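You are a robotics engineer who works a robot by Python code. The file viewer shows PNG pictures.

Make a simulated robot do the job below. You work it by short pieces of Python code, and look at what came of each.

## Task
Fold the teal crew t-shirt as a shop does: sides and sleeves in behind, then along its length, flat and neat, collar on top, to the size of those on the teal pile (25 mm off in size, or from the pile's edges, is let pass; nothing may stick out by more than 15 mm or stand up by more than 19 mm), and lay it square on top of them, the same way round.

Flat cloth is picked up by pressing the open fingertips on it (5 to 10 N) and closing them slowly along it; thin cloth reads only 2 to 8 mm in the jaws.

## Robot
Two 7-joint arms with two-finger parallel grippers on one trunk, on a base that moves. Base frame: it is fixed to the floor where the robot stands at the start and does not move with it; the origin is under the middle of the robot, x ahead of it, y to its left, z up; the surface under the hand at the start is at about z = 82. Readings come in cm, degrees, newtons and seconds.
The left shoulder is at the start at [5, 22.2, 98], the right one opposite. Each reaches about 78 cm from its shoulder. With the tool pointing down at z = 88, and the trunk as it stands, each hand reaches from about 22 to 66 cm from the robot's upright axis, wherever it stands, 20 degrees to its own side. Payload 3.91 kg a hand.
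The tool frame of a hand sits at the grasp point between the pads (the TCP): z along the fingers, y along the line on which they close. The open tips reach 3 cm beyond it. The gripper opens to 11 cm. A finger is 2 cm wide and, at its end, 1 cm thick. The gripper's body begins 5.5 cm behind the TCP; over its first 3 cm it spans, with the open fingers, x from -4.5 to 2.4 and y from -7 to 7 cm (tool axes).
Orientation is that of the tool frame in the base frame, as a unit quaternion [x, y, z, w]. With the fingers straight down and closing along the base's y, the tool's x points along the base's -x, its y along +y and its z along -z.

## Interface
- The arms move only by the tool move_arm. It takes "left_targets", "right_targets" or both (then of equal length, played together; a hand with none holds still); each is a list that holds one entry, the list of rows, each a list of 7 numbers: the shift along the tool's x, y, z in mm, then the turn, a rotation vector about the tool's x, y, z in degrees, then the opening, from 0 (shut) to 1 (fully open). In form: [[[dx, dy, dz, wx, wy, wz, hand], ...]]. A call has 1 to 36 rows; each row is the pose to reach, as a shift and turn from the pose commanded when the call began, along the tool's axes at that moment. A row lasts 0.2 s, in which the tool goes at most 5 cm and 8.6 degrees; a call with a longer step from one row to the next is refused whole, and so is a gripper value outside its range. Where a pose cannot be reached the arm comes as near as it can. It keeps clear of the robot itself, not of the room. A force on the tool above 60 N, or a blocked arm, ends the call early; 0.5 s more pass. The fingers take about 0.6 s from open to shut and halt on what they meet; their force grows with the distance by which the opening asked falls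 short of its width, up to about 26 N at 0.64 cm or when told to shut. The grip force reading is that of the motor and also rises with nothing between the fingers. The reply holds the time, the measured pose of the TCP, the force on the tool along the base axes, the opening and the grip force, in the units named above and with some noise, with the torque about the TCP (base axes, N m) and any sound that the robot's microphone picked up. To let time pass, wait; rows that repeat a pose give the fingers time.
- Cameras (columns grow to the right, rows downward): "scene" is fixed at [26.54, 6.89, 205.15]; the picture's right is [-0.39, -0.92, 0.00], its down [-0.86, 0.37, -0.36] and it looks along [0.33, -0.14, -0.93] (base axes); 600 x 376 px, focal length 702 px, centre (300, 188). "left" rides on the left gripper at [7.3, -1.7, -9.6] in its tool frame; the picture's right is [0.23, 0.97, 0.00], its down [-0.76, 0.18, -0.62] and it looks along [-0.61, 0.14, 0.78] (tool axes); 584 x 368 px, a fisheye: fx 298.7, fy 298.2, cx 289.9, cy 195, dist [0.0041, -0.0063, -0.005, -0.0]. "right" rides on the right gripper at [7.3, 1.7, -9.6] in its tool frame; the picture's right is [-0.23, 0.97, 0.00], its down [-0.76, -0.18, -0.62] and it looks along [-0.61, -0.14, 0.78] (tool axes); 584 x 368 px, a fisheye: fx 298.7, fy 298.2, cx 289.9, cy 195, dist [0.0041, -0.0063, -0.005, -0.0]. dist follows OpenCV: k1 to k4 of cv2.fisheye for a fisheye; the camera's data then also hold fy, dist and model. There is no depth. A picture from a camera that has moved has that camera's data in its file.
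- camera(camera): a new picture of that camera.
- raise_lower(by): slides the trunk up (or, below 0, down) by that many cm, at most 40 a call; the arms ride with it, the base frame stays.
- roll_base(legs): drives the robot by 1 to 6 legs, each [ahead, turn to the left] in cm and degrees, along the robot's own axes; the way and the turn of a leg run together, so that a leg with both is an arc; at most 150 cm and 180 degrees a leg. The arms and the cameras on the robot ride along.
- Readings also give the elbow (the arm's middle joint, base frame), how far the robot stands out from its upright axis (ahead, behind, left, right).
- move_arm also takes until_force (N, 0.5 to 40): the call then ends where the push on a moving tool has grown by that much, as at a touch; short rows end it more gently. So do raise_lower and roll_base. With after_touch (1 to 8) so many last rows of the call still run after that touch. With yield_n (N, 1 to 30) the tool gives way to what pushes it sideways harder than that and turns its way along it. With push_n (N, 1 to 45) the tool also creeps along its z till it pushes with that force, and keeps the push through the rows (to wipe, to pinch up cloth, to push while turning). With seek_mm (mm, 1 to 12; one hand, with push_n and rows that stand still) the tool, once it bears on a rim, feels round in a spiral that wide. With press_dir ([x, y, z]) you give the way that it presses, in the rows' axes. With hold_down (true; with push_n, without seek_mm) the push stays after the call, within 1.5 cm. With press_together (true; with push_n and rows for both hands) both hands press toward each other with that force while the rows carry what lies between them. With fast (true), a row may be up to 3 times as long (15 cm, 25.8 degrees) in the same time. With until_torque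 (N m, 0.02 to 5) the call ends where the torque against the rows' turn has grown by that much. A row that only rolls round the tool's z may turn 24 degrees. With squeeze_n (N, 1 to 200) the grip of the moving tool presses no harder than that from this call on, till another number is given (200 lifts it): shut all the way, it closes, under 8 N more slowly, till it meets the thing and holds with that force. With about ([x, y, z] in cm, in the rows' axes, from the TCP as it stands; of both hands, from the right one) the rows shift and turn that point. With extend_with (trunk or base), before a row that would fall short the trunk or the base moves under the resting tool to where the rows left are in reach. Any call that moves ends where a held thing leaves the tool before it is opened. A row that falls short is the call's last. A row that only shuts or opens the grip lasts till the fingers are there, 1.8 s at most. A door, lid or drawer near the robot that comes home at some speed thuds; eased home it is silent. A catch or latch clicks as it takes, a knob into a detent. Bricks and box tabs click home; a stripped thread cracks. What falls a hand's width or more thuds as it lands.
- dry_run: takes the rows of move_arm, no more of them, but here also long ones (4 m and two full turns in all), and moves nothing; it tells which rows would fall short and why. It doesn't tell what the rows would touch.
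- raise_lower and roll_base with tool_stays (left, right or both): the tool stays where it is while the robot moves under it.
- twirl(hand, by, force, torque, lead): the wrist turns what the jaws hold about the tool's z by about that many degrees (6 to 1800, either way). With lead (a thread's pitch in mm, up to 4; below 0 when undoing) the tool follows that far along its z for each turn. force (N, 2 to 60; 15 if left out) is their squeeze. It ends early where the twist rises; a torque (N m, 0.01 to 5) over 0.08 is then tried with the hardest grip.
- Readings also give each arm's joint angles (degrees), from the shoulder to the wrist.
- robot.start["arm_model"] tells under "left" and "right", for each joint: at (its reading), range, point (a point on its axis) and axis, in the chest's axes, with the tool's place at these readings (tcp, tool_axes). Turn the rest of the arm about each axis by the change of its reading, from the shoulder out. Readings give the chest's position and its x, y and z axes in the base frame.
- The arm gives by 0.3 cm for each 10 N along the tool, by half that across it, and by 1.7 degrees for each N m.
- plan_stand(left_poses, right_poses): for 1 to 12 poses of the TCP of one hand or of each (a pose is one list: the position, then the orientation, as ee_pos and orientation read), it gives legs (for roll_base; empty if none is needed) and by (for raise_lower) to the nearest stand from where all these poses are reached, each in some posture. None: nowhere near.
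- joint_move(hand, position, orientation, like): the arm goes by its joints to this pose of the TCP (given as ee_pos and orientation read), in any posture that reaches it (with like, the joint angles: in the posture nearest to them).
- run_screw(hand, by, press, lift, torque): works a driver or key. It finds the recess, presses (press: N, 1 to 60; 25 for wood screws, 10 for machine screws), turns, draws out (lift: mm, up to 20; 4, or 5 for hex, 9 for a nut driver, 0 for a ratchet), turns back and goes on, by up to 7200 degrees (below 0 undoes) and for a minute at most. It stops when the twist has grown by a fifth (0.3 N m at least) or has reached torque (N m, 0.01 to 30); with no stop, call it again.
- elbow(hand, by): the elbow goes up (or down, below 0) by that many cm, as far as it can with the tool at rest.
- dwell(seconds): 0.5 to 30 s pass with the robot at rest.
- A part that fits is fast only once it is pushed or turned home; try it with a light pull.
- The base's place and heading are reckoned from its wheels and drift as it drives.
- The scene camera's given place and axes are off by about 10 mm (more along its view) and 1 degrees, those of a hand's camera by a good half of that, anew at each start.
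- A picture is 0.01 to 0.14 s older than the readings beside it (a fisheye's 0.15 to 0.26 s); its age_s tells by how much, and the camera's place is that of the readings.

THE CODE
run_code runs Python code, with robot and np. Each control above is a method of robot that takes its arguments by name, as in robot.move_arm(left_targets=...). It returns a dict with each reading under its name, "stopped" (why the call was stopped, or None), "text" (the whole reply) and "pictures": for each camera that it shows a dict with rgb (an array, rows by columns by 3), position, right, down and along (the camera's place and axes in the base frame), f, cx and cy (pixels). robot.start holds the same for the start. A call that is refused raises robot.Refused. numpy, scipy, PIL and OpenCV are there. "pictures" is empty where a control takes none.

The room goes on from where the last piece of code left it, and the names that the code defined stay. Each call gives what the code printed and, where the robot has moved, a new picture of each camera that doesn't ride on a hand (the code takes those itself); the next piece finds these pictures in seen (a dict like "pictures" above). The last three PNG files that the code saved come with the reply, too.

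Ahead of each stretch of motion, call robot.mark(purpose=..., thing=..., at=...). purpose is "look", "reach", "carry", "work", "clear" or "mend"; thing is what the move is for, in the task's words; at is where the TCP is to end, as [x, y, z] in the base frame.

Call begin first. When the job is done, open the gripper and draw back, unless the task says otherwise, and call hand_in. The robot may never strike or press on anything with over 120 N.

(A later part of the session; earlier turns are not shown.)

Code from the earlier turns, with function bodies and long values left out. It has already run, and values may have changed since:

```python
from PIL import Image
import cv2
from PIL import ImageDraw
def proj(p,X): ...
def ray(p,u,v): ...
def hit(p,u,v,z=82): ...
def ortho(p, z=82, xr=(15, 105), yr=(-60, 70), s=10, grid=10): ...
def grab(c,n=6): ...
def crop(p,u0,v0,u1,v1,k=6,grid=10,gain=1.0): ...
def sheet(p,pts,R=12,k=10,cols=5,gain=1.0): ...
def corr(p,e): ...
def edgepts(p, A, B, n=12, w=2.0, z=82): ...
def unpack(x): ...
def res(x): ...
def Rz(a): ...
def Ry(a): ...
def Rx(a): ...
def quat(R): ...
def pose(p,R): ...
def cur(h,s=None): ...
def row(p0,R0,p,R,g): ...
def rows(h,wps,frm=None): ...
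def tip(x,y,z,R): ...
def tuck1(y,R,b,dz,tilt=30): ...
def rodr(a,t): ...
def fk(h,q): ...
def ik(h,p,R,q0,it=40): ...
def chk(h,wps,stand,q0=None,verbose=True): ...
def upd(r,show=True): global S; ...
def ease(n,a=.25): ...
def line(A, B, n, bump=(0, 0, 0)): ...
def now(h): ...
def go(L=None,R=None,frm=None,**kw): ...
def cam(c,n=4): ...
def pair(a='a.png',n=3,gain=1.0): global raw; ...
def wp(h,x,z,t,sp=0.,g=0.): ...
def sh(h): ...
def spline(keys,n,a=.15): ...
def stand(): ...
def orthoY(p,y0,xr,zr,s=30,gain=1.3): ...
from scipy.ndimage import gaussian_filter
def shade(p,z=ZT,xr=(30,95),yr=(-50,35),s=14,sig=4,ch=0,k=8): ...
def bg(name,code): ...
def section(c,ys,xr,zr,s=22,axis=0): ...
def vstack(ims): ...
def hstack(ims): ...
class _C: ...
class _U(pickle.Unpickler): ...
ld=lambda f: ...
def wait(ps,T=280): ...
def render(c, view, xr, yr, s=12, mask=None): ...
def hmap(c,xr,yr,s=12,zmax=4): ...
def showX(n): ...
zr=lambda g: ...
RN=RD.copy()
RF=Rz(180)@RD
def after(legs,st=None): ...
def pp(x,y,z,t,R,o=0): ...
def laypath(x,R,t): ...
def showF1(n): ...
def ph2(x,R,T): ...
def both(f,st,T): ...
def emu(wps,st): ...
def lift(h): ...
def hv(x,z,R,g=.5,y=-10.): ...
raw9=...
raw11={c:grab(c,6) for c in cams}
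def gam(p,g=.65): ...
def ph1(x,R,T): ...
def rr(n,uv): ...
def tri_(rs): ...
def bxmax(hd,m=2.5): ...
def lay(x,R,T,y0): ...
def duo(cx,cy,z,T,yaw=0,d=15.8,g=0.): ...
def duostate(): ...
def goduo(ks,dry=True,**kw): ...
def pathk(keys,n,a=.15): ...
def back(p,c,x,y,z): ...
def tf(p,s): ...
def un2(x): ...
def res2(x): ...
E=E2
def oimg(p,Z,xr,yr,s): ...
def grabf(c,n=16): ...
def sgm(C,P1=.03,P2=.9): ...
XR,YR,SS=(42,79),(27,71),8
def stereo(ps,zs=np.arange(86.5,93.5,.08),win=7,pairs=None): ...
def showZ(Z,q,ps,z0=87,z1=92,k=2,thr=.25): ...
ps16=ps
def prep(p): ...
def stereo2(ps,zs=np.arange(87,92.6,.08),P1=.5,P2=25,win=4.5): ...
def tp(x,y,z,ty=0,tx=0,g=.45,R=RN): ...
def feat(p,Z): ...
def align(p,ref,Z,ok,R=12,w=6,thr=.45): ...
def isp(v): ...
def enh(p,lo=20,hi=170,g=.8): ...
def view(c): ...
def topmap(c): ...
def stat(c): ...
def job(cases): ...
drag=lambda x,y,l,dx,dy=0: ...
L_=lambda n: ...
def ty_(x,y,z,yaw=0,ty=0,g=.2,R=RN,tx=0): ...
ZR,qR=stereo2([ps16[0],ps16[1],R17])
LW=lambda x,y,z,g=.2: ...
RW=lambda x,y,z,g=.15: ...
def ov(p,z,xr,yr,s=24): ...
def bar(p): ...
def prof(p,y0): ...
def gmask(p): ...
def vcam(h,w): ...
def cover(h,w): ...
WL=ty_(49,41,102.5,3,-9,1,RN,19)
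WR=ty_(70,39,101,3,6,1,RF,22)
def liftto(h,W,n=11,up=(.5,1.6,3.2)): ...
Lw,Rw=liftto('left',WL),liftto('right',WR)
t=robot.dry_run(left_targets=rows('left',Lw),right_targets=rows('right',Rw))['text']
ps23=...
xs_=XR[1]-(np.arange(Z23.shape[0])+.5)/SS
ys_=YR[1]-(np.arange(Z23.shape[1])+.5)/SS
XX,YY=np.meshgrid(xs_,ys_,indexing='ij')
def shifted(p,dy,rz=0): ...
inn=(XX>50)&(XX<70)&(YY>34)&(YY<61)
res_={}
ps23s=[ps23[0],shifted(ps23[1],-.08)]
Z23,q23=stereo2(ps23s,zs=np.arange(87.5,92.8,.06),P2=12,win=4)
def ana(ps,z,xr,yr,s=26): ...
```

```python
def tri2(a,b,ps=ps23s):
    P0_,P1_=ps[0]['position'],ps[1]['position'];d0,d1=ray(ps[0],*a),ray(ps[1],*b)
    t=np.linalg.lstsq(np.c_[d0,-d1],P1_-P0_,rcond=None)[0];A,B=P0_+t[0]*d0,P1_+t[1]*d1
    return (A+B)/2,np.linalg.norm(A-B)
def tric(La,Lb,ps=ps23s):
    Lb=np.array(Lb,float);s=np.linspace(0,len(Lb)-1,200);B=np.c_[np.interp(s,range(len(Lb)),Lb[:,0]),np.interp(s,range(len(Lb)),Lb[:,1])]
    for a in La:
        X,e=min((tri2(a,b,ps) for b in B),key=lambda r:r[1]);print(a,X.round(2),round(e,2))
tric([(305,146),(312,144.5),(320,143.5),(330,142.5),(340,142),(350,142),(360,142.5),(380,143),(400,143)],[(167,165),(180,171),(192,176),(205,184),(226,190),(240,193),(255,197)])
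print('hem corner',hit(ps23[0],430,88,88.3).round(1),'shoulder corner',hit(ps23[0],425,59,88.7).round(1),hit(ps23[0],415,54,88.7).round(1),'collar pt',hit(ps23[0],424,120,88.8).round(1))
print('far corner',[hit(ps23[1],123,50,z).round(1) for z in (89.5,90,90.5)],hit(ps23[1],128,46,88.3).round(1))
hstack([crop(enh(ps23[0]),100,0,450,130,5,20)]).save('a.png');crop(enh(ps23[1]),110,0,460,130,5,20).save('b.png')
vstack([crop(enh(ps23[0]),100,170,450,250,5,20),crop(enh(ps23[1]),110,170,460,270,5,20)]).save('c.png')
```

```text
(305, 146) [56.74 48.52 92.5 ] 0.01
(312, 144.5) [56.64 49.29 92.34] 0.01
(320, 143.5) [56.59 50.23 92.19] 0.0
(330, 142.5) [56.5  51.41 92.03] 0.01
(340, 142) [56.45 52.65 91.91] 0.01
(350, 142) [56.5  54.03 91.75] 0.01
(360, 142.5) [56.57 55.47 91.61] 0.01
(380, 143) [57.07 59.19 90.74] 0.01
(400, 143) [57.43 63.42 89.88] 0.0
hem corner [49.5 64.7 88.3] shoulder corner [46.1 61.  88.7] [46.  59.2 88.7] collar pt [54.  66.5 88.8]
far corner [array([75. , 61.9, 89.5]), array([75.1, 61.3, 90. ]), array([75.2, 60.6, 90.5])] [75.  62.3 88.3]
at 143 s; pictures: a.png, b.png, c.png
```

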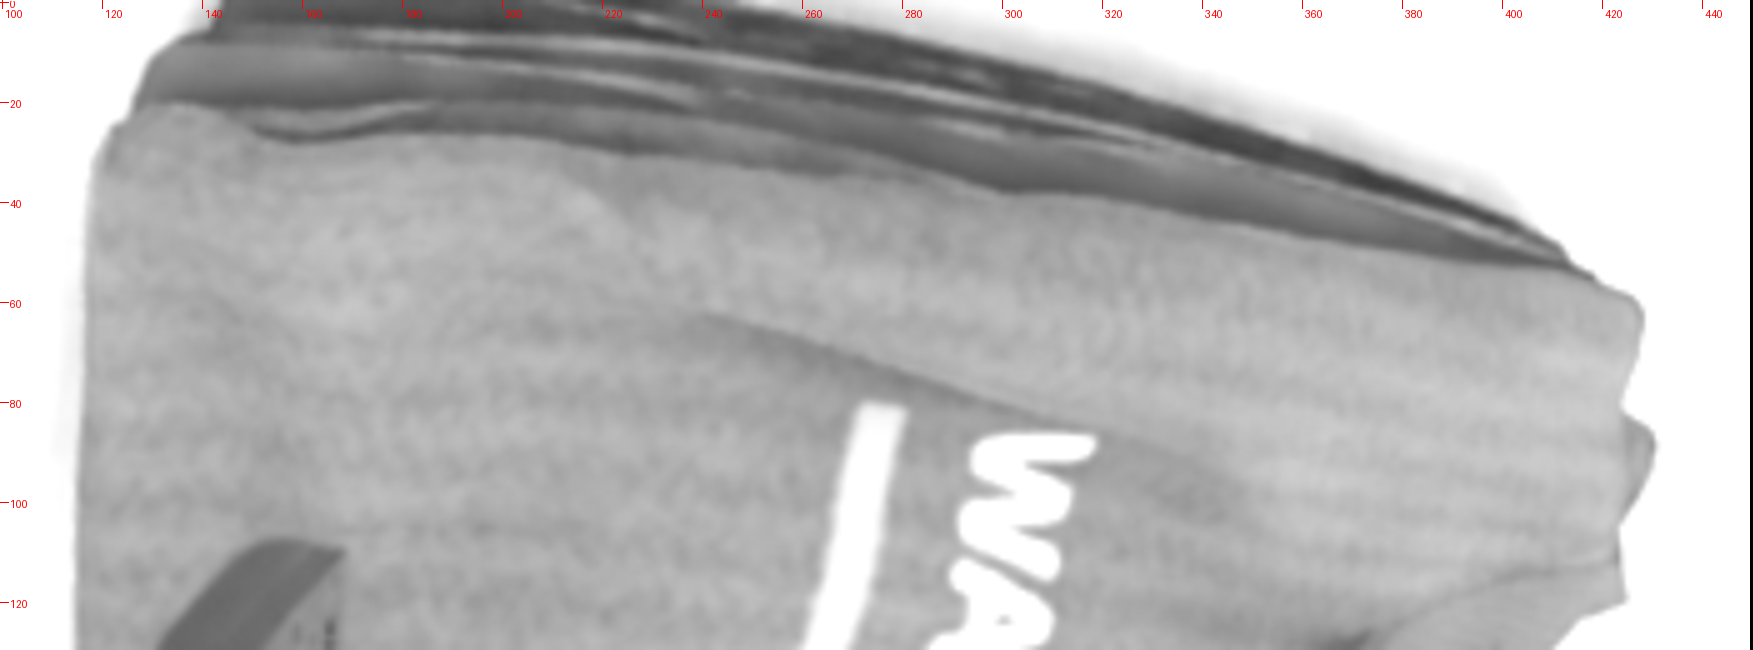

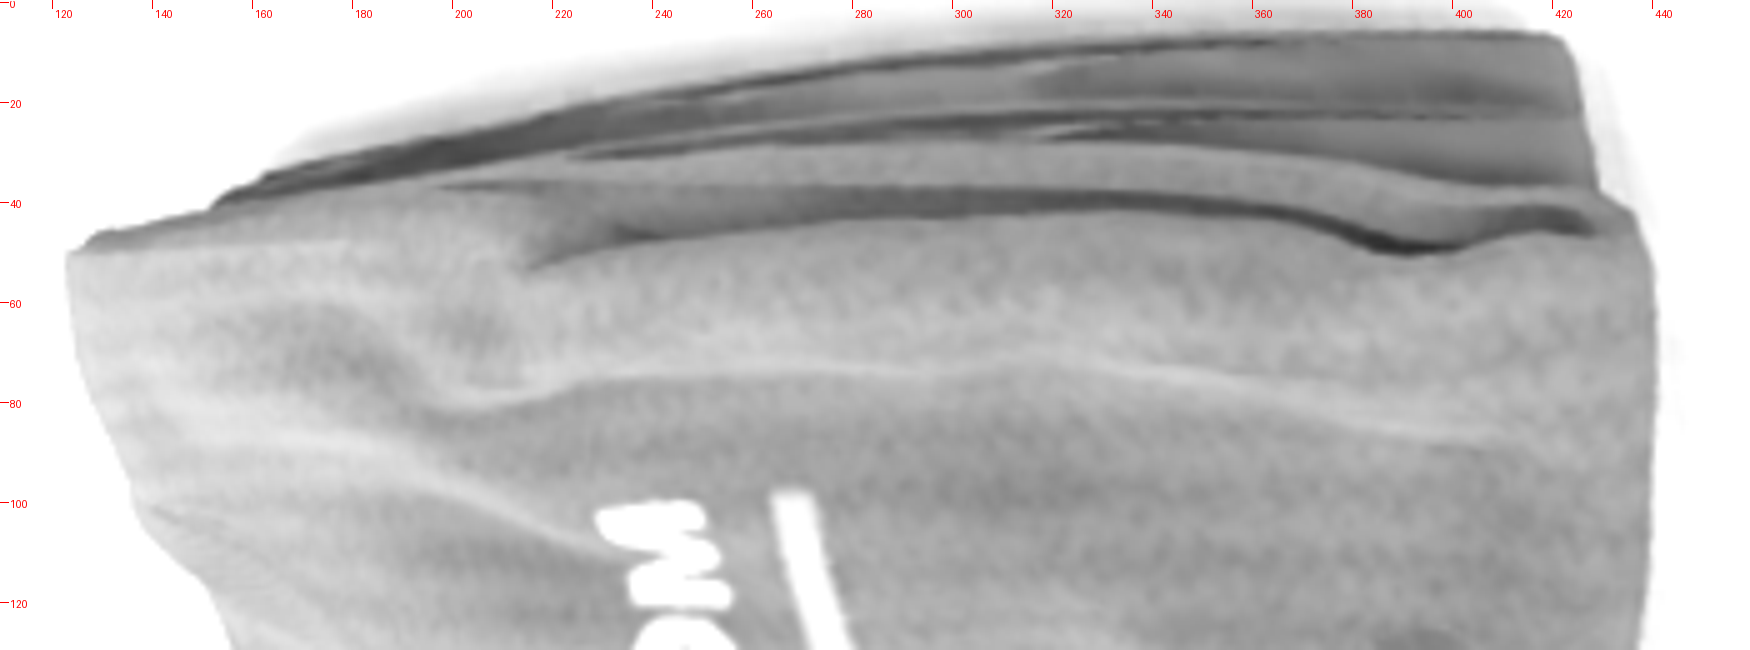

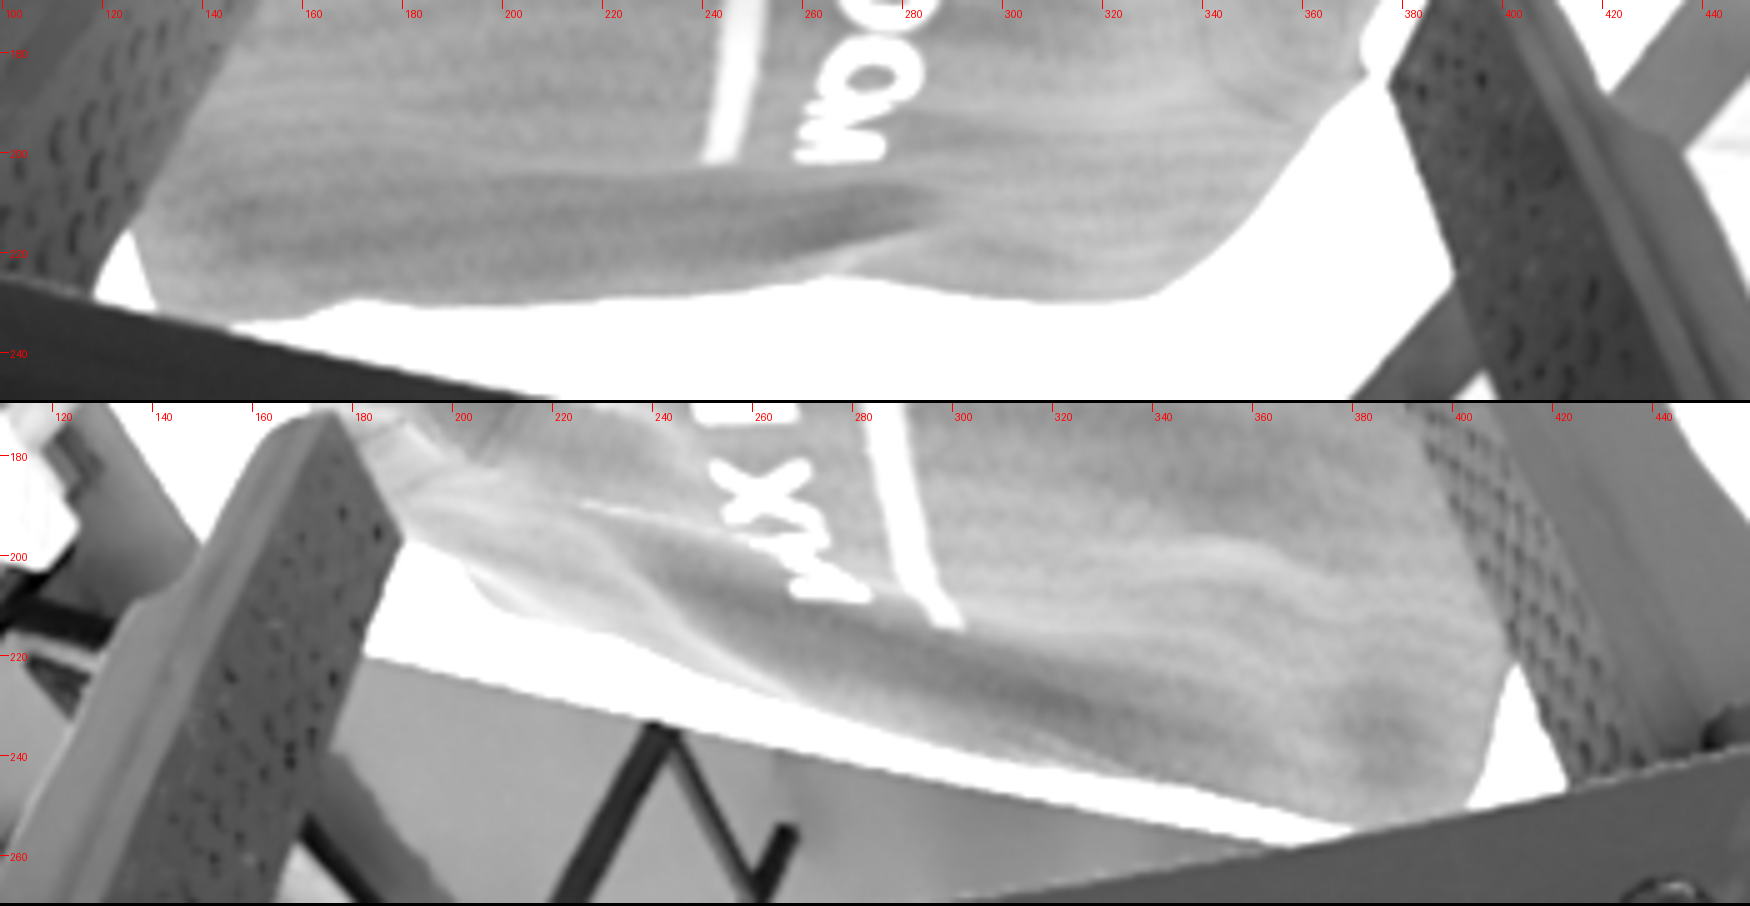

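```python
def refine(ps,Zb,rng_=(1.3,.8,.5,.4),win=4,P1=.6,P2=14):
    qs=[prep(p) for p in ps];pairs=[(i,j) for i in range(len(ps)) for j in range(i)]
    for r_ in rng_:
        Zb=gaussian_filter(Zb,(3,6));ds=np.arange(-r_,r_+.01,.06);Cs=[];Vs=[]
        for d in ds:
            Fs=[]
            for p in qs:
                a=oimg(p,Zb+d,XR,YR,SS);m=(a[...,1]>.7)*1.;g=a[...,0];G=lambda v,s:gaussian_filter(v*m,s)/np.maximum(gaussian_filter(m,s),.02)
                b=(G(g,.9)-G(g,3.))*m;n=(b-G(b,(.01,7)))*m
                pm=gaussian_filter(a[...,2],1)>.9;pp_=(gaussian_filter(g,1)-gaussian_filter(g,3))*pm
                N=lambda v,e:v/np.sqrt(gaussian_filter(v*v,4)+e)
                Fs.append((N(b,3e-6),N(n,2e-6),N(pp_,2e-3),(a[...,1]+a[...,2])>.5))
            num=0;den=0
            for i,j in pairs:
                w=Fs[i][3]&Fs[j][3];num=num+w*gaussian_filter(.2*Fs[i][0]*Fs[j][0]+.8*Fs[i][1]*Fs[j][1]+Fs[i][2]*Fs[j][2],(win,win*1.8));den=den+w
            Cs.append(1-num/np.maximum(den,1));Vs.append(den>0)
        C=np.array(Cs,np.float32);k=sgm(C,P1,P2).argmin(0);Zb=Zb+gaussian_filter(ds[k],1.5);q=(1-np.take_along_axis(C,k[None],0)[0])*np.take_along_axis(np.array(Vs),k[None],0)[0]
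    return Zb,q
Zi=np.clip(ZR,89,91.3);Zi[XX<47.5]=90.4
Z23r,q23r=refine(ps23s,Zi);showZ(Z23r,q23r,None,88,92,k=3,thr=.2).save('a.png')
def sil(p,side,xc,ys=np.arange(33,62,3.)):
    a=p['rgbf'];t=gaussian_filter(((a[...,1]>1.25*a[...,0])*1.),.6);o=[]
    for y in ys:
        zs=np.arange(95,87,-.02);uv=proj(p,np.c_[np.full_like(zs,xc),np.full_like(zs,y),zs]).astype(np.float32)
        v=cv2.remap(t,uv[None,:,0],uv[None,:,1],cv2.INTER_LINEAR)[0];o.append(round(float(zs[np.argmax(v>.5)]),1))
    return o
print(np.arange(33,62,3))
for xc in [48,49]: print('near',xc,'before',sil(ps16[1],0,xc),'\n        now   ',sil(ps23s[1],0,xc))
for xc in [72]: print('far',xc,'before',sil(ps16[0],0,xc),'\n        now   ',sil(ps23s[0],0,xc))
```

```text
[33 36 39 42 45 48 51 54 57 60]
near 48 before [90.9, 91.1, 91.1, 91.5, 91.8, 91.6, 91.7, 91.3, 90.9, 90.3] 
        now    [91.1, 91.3, 91.0, 91.2, 91.2, 90.9, 90.5, 90.1, 89.7, 89.6]
near 49 before [91.8, 91.9, 91.9, 92.5, 92.6, 92.4, 92.6, 92.2, 91.6, 90.8] 
        now    [91.7, 91.9, 91.7, 91.9, 91.8, 91.5, 91.2, 90.6, 90.3, 90.0]
far 72 before [91.4, 90.6, 91.2, 91.4, 91.8, 92.1, 92.1, 92.7, 93.0, 91.9] 
        now    [91.2, 90.7, 91.1, 91.2, 91.1, 91.0, 91.5, 92.3, 92.6, 91.6]
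at 143 s; pictures: a.png
```

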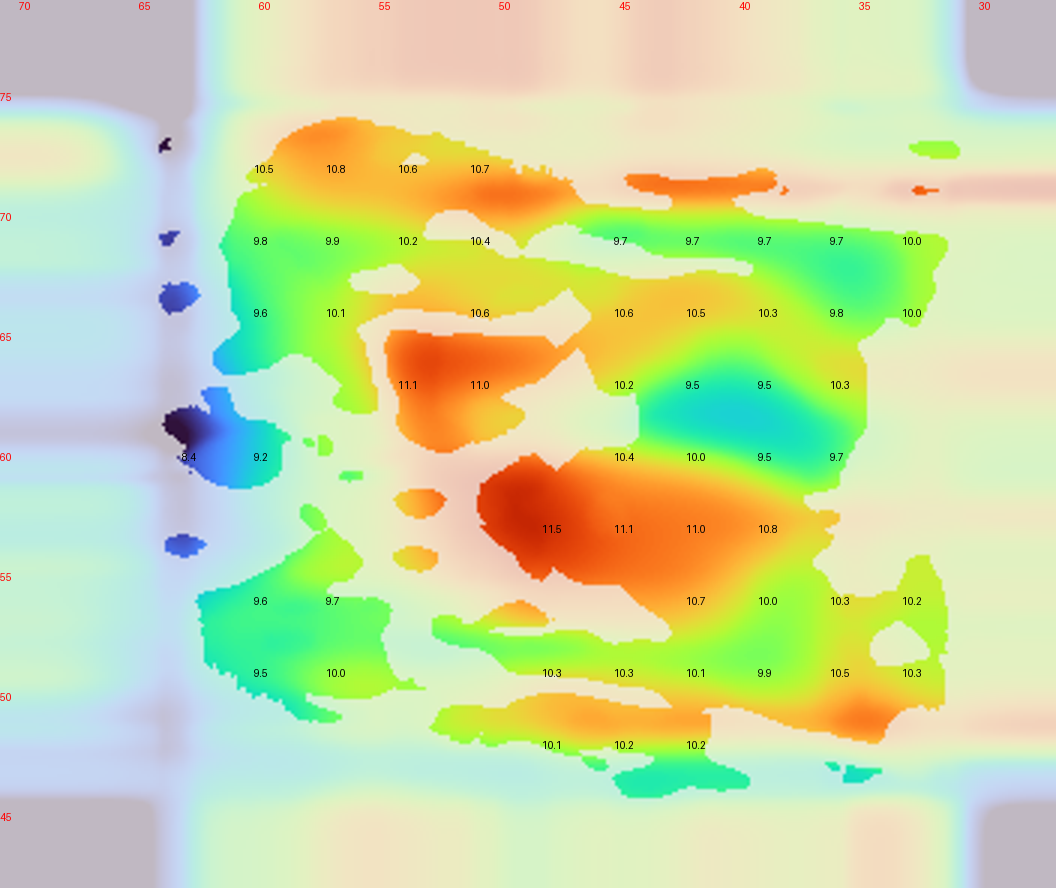

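```python
PW=lambda z:ty_(57.3,49.2,z,8,-6,.3)
Lw=line(now('left'),PW(92.4),7,bump=(0,0,1.));Ld=[PW(z) for z in np.arange(91.95,88.4,-.45)]
chk('left',[Lw[3],Lw[-1],Ld[-1]],stand())
t=robot.dry_run(left_targets=rows('left',Lw+Ld))['text'];print(t)
if 'every row' in t:
    robot.mark(purpose='reach',thing='teal crew t-shirt (ridge under the print)',at=list(Lw[-1][0].round(1)))
    go(Lw,None)
    robot.mark(purpose='work',thing='teal crew t-shirt (pat the ridge flat)',at=list(Ld[-2][0].round(1)))
    r=go(Ld,None,until_force=6);p_,R_=cur('left');print('tip',p_+3*R_[:,2])
    V24={c:corr(grabf(c,8),E[c]) for c in ['left','right']}
    hstack([Image.fromarray(gam(V24[c])['rgb']).resize((876,552),Image.BICUBIC) for c in V24]).save('a.png')
```

```text
l [ 53.61  45.45 100.23] [  88.    7.  -97.   79. -101.   82. -139.] err 0.0 elb [ 27.  57. 122.] mg 30 j2
l [56.99 49.16 95.38] [  82.    4.  -96.   59.  -96.   75. -153.] err 0.0 elb [ 27.  56. 119.] mg 19 j7
l [56.99 49.16 91.78] [  79.    2.  -99.   56.  -97.   71. -154.] err 0.0 elb [ 28.  55. 118.] mg 18 j7
every row is in reach
t 145.1 stopped None base [13.72, 17.53, 37.3] chest [13.56, 17.33, 123.51]
  left [57.04, 49.13, 95.41] z-axis [ 0.1   0.02 -0.99] F [-0.5, -0.9, 1.2] w 3.32 gf 0.0 q [81.5, 4.2, -94.8, 59.2, -97.4, 75.7, -152.6]
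  right [70.49, 37.98, 103.73] z-axis [-0.12  0.36 -0.92] F [-1.1, -0.3, 3.0] w 10.79 gf 0.1 q [74.4, 34.5, -66.0, 68.7, -92.8, 81.7, 63.4]
   ["left joints allow a turn about the tool's z of: [20.0, -330.0]", 'stops so far: 1']
t 147.0 stopped None base [13.71, 17.53, 37.3] chest [13.51, 17.3, 123.52]
  left [57.05, 49.16, 92.04] z-axis [ 0.11  0.02 -0.99] F [0.0, 0.1, 6.5] w 3.32 gf 0.1 q [78.2, 2.9, -96.3, 56.0, -99.0, 72.3, -153.8]
  right [70.45, 37.97, 103.76] z-axis [-0.12  0.36 -0.92] F [-1.3, -0.3, 2.9] w 10.79 gf 0.0 q [74.4, 34.5, -66.0, 68.7, -92.8, 81.7, 63.4]
   ["left joints allow a turn about the tool's z of: [10.0, -330.0]", 'stops so far: 1']
tip [57.37 49.21 89.06]
at 147 s; pictures: scene, a.png
```

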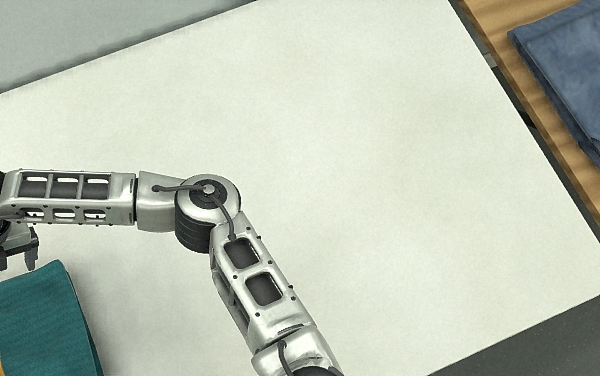

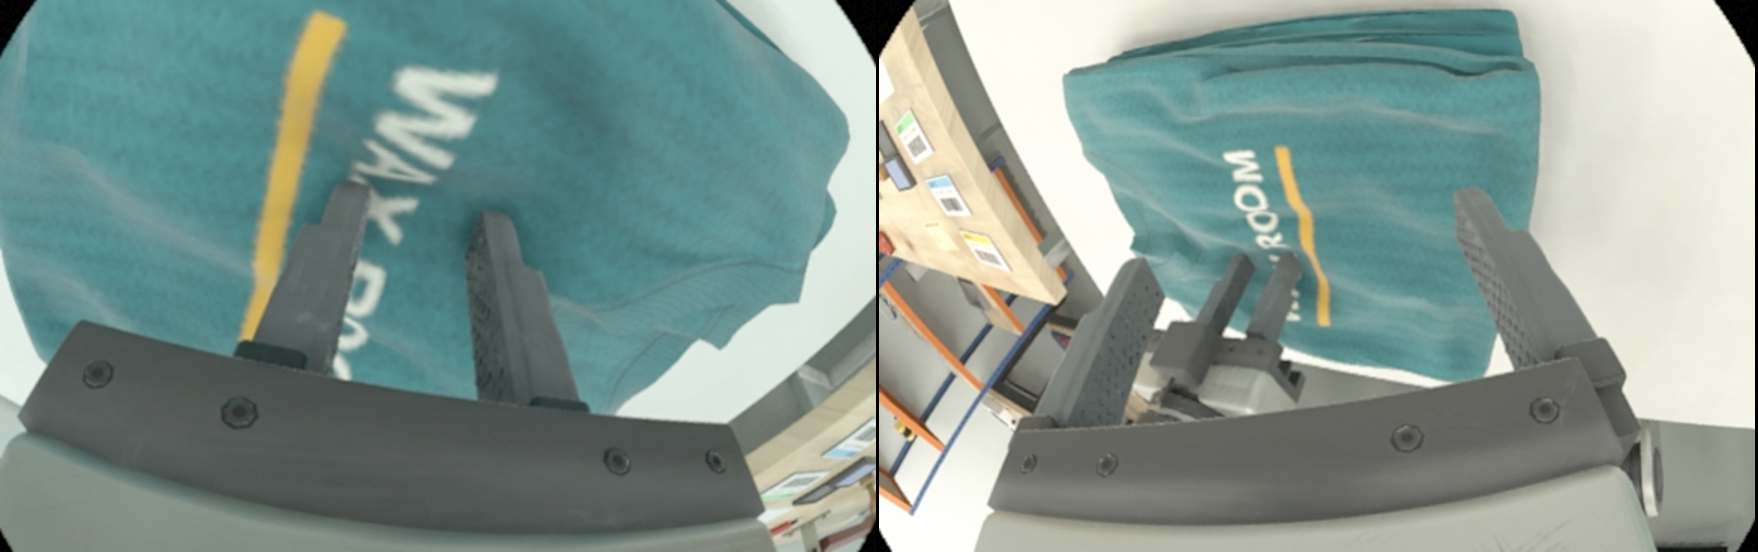

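```python
WL=ty_(51.5,42,102.5,3,-5,1,RN,17);print(cover('left',WL).mean() if False else '')
A=now('left');U=[(A[0]+[0,0,d],A[1],A[2]) for d in (.5,1.6,3.2)];Lw=U+line(U[-1],WL,7,bump=(0,0,1.))
t=robot.dry_run(left_targets=rows('left',Lw))['text'];print(t)
if 'every row' in t:
    robot.mark(purpose='clear',thing='teal crew t-shirt',at=list(WL[0].round(1)))
    go(Lw,None)
    ps25=[corr(grabf(c,24),E[c]) for c in ['left','right']];print(ps25[0]['position'])
    hstack([Image.fromarray(gam(p_)['rgb']).resize((876,552),Image.BICUBIC) for p_ in ps25]).save('a.png')
    ps25s=[ps25[0],shifted(ps25[1],-.06)]
    Z25,q25=stereo2(ps25s,zs=np.arange(87.5,92.8,.08))
    Zi=np.clip(Z25,89,92);Zi[(XX<50)|(XX>69)]=np.clip(ZR,89,91.3)[(XX<50)|(XX>69)]
    Z25r,q25r=refine(ps25s,Zi)
    hstack([showZ(Z25,q25,None,88,92,k=2,thr=.2),showZ(Z25r,q25r,None,88,92,k=2,thr=.2)]).save('b.png')
    hstack([ortho(gam(p_),89.5,(40,80),(26,72),18,5) for p_ in ps25]).save('c.png')
```

```text
every row is in reach
t 149.3 stopped None base [13.72, 17.53, 37.3] chest [13.55, 17.32, 123.51]
  left [51.25, 41.17, 105.18] z-axis [ 0.07  0.29 -0.95] F [0.5, 1.2, -2.2] w 11.0 gf 0.0 q [95.6, 1.2, -96.8, 85.3, -98.8, 93.3, -131.3]
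  right [70.45, 37.98, 103.74] z-axis [-0.12  0.36 -0.92] F [-1.0, -0.3, 2.7] w 10.79 gf 0.1 q [74.4, 34.5, -66.0, 68.8, -92.8, 81.7, 63.4]
   ["left joints allow a turn about the tool's z of: [40.0, -310.0]", 'stops so far: 1']
[ 43.57  37.05 113.16]
at 149 s; pictures: scene, a.png, b.png, c.png
```

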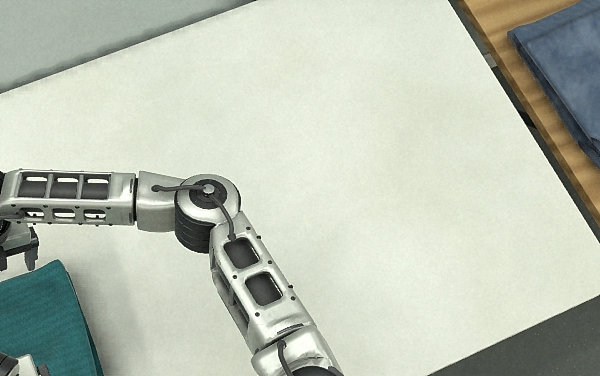

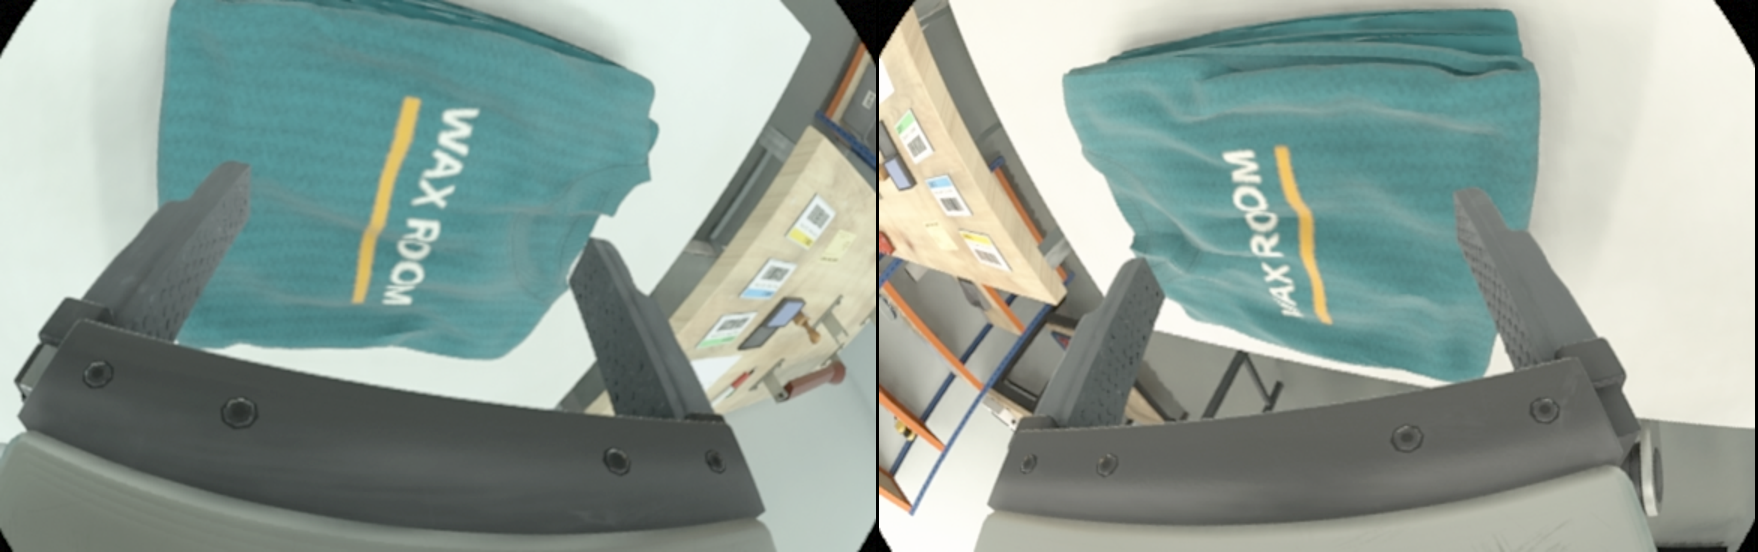

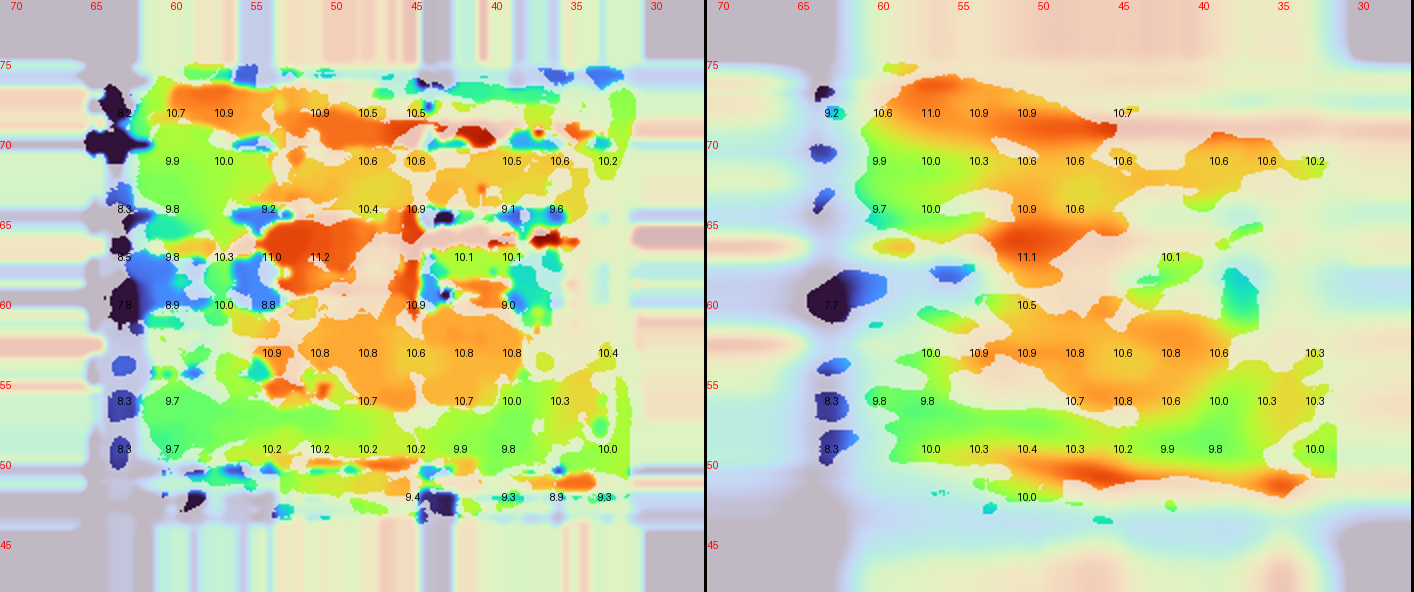

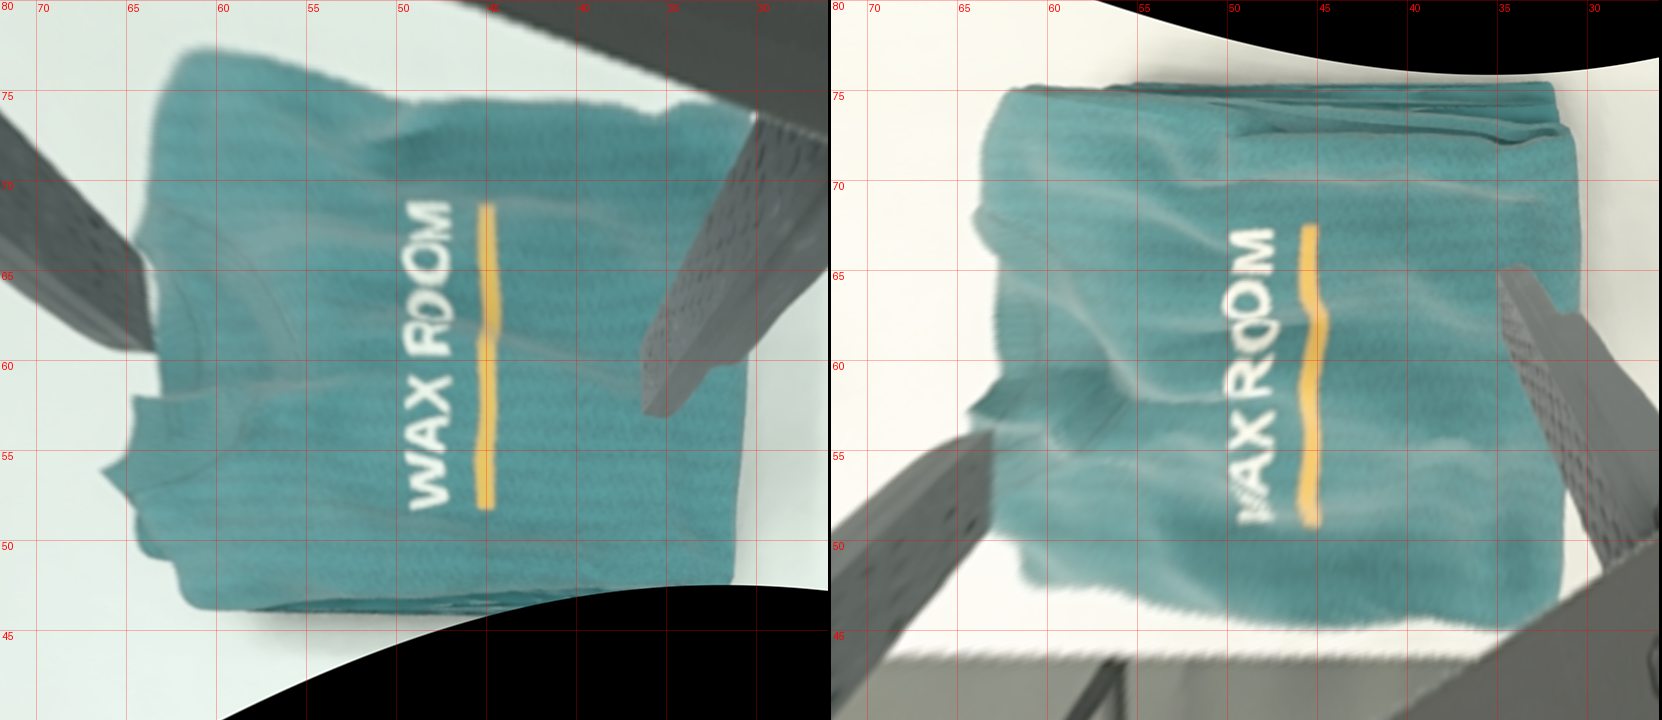

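```python
ims=[]
for R_,c in [(raw11,'left'),(raw11,'right'),(raw9,'left'),(raw9,'right')]:
    ims.append(ortho(gam(corr(R_[c],E[c])),87.6,(40,80),(26,72),10,5))
now_=[ortho(gam(p_),88.8,(40,80),(26,72),10,5) for p_ in ps25]
vstack([hstack(ims),hstack(now_)]).save('a.png')
hstack([crop(gam(raw11['left']),290,30,460,200,5,0),crop(gam(raw11['right']),90,0,260,170,5,0)]).save('b.png')
hstack([crop(gam(ps25[0]),300,10,470,250,4,20),crop(gam(ps25[1]),100,10,270,250,4,20)]).save('c.png')
```

```text
at 149 s; pictures: a.png, b.png, c.png
```

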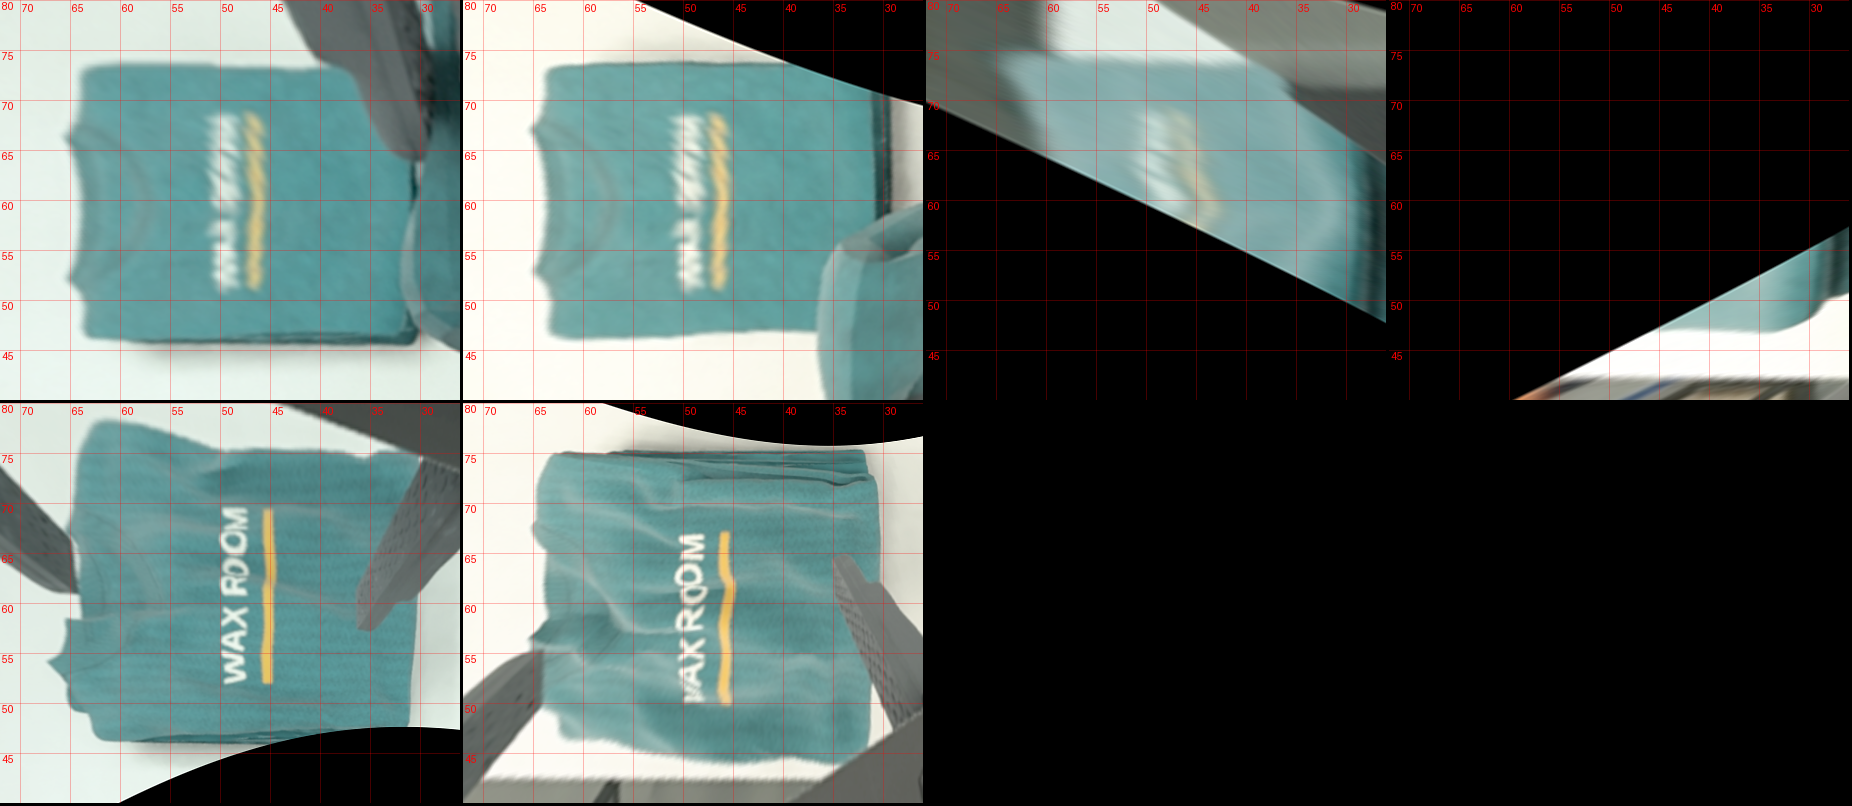

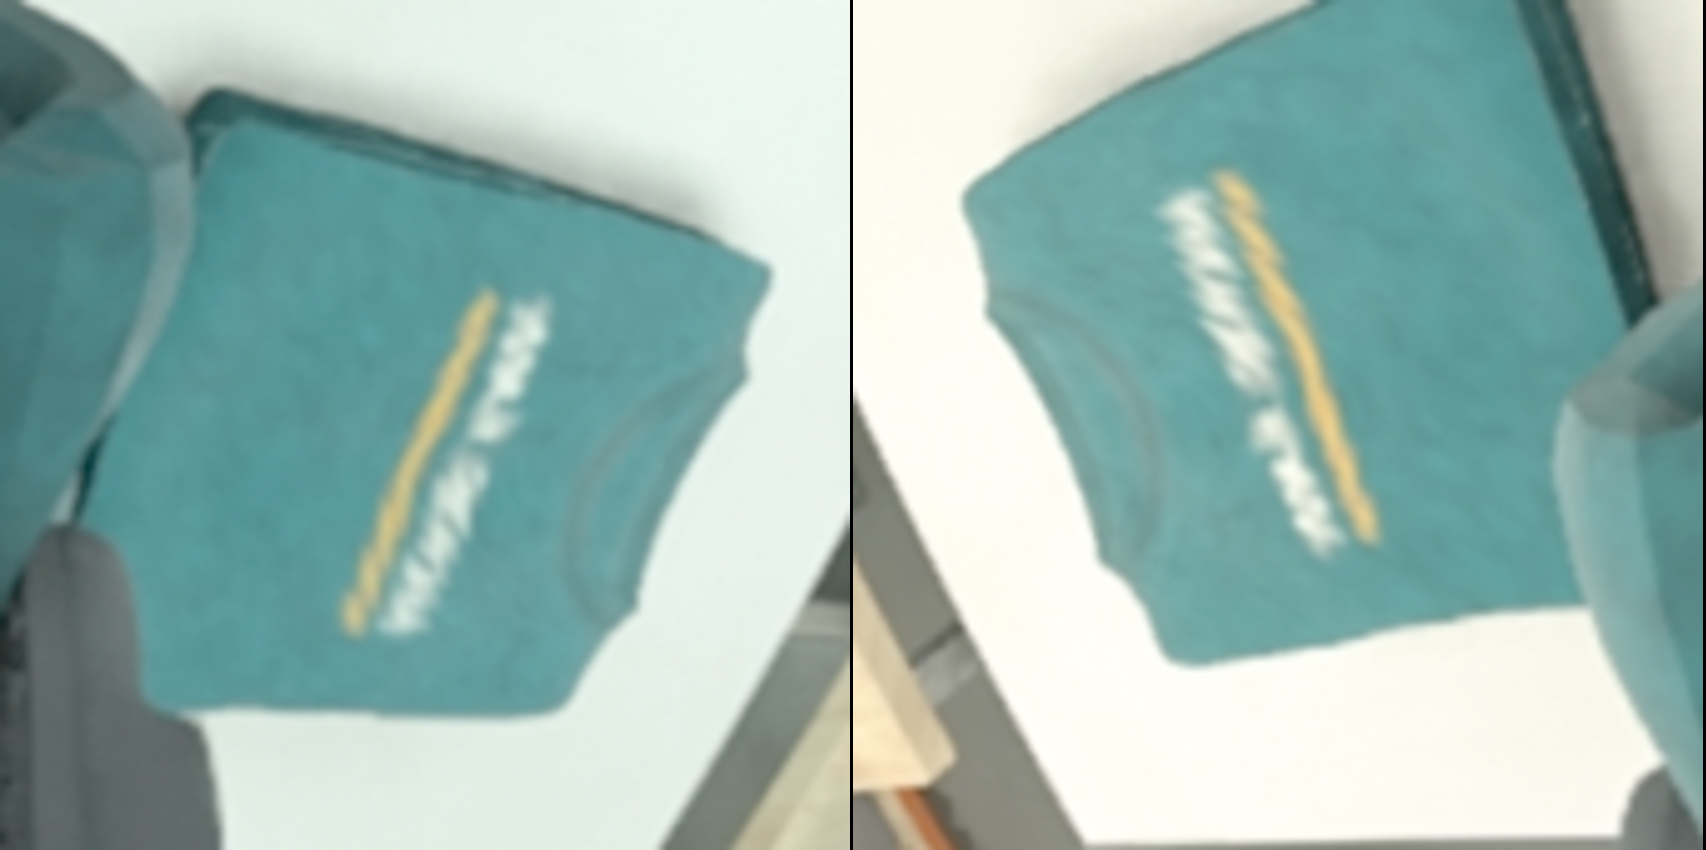

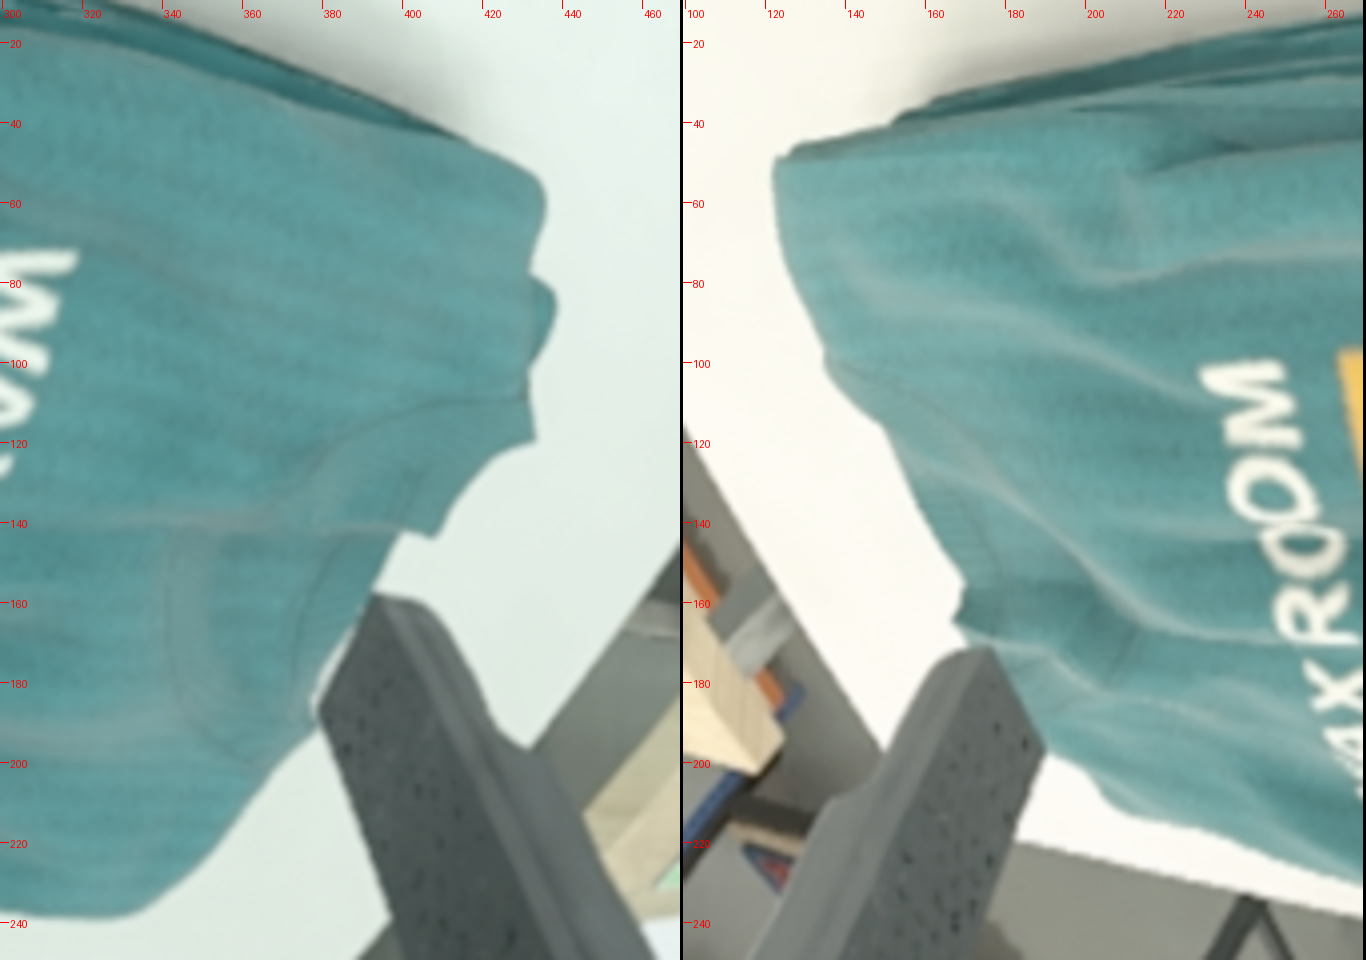

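```python
st=stand()
for yaw,ty,tx in [(40,-35,0),(50,-35,0),(45,-40,0),(55,-40,0),(50,-45,0),(25,-30,18)]:
    print('R',yaw,ty,tx);chk('right',[ty_(69.8,58.3,92,yaw,ty,.1,RF,tx),ty_(69.8,58.3,89.1,yaw,ty,.1,RF,tx),ty_(67.6,58.3,89.1,yaw,ty,.1,RF,tx)],st)
for yaw,ty in [(15,-35),(18,-42)]:
    print('L',yaw,ty);chk('left',[ty_(69.8,58.3,92,yaw,ty,.1,RN),ty_(69.8,58.3,89.1,yaw,ty,.1,RN)],st)
# the same stroke in my model, after the near one
cs=[('g',"c=load('P_b.pk');"+drag(69.3,59,2,-2.0)),('h',"c=load('P_b.pk');"+drag(69.3,59,1,-2.0))]
wait([bg('j1',job(cs[:1])),bg('j2',job(cs[1:]))])
for n in 'bgh': print(n,stat(L_(n)))
vstack([view(L_(n)) for n in 'bgh']).save('a.png')
```

```text
R 40 -35 0
r [68.48 57.19 94.46] [  74.   -5.  -86.   32. -127.   52.   45.] err 0.0 elb [ 51.  23. 116.] mg 18 j2
r [68.48 57.19 91.56] [  72.   -8.  -87.   24. -127.   48.   43.] err 0.0 elb [ 49.  24. 114.] mg 15 j2
r [66.28 57.19 91.56] [  72.   -5.  -89.   35. -130.   51.   51.] err 0.0 elb [ 51.  23. 114.] mg 18 j2
R 50 -35 0
r [68.69 56.98 94.46] [  73.   -1.  -83.   36. -124.   50.   33.] err 0.0 elb [ 52.  22. 115.] mg 22 j2
r [68.69 56.98 91.56] [  71.   -4.  -84.   30. -123.   45.   30.] err 0.0 elb [ 51.  23. 114.] mg 19 j2
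r [66.49 56.98 91.56] [  71.   -1.  -86.   39. -127.   48.   39.] err 0.0 elb [ 52.  22. 114.] mg 22 j2
R 45 -40 0
r [68.44 56.94 94.3 ] [  72.    2.  -86.   43. -134.   49.   48.] err 0.0 elb [ 53.  21. 115.] mg 25 j2
r [68.44 56.94 91.4 ] [  70.   -1.  -87.   37. -134.   45.   47.] err 0.0 elb [ 52.  22. 113.] mg 22 j2
r [66.24 56.94 91.4 ] [  70.    1.  -89.   45. -138.   48.   54.] err 0.0 elb [ 52.  21. 113.] mg 24 j2
R 55 -40 0
r [68.69 56.72 94.3 ] [  71.    5.  -83.   45. -128.   45.   33.] err 0.0 elb [ 54.  19. 114.] mg 28 j2
r [68.69 56.72 91.4 ] [  69.    2.  -83.   39. -128.   41.   31.] err 0.0 elb [ 53.  20. 113.] mg 25 j2
r [66.49 56.72 91.4 ] [  68.    4.  -85.   47. -132.   43.   39.] err 0.0 elb [ 53.  19. 113.] mg 27 j2
R 50 -45 0
r [68.44 56.67 94.12] [  71.    6.  -86.   50. -139.   44.   49.] err 0.0 elb [ 54.  19. 114.] mg 25 j5
r [68.44 56.67 91.22] [  69.    4.  -89.   45. -139.   39.   50.] err 0.0 elb [ 53.  19. 113.] mg 25 j5
r [66.24 56.67 91.22] [  71.    5.  -95.   51. -141.   41.   59.] err 0.0 elb [ 54.  19. 113.] mg 23 j5
R 25 -30 18
r [68.78 56.94 94.47] [  73.   -0.  -80.   36. -123.   50.   60.] err 0.0 elb [ 52.  22. 115.] mg 23 j2
r [68.78 56.94 91.57] [  70.   -3.  -81.   29. -122.   45.   57.] err 0.0 elb [ 51.  23. 114.] mg 20 j2
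r [66.58 56.94 91.57] [  70.   -0.  -84.   39. -126.   48.   66.] err 0.0 elb [ 52.  21. 114.] mg 23 j2
L 15 -35
l [68.14 57.85 94.46] [  77.   -5.  -95.   28. -103.   43. -163.] err 0.0 elb [ 30.  52. 117.] mg 9 j7
l [68.14 57.85 91.56] [  74.  -11.  -96.   16.  -98.   39. -171.] err 0.0 elb [ 31.  49. 115.] mg 1 j7
L 18 -42
l [67.89 57.68 94.23] [  76.    1.  -96.   42. -120.   38. -142.] err 0.0 elb [ 28.  54. 116.] mg 24 j2
l [67.89 57.68 91.33] [  72.   -2.  -96.   35. -120.   35. -145.] err 0.0 elb [ 28.  53. 114.] mg 21 j2
done 9.866686344146729
 done 9.721911430358887

b x 46.2..74.9 w 28.8 max 2.99 med 1.25
g x 44.9..74.2 w 29.3 max 2.97 med 1.24
h x 46.2..74.9 w 28.7 max 3.30 med 1.24
at 149 s; pictures: a.png
```

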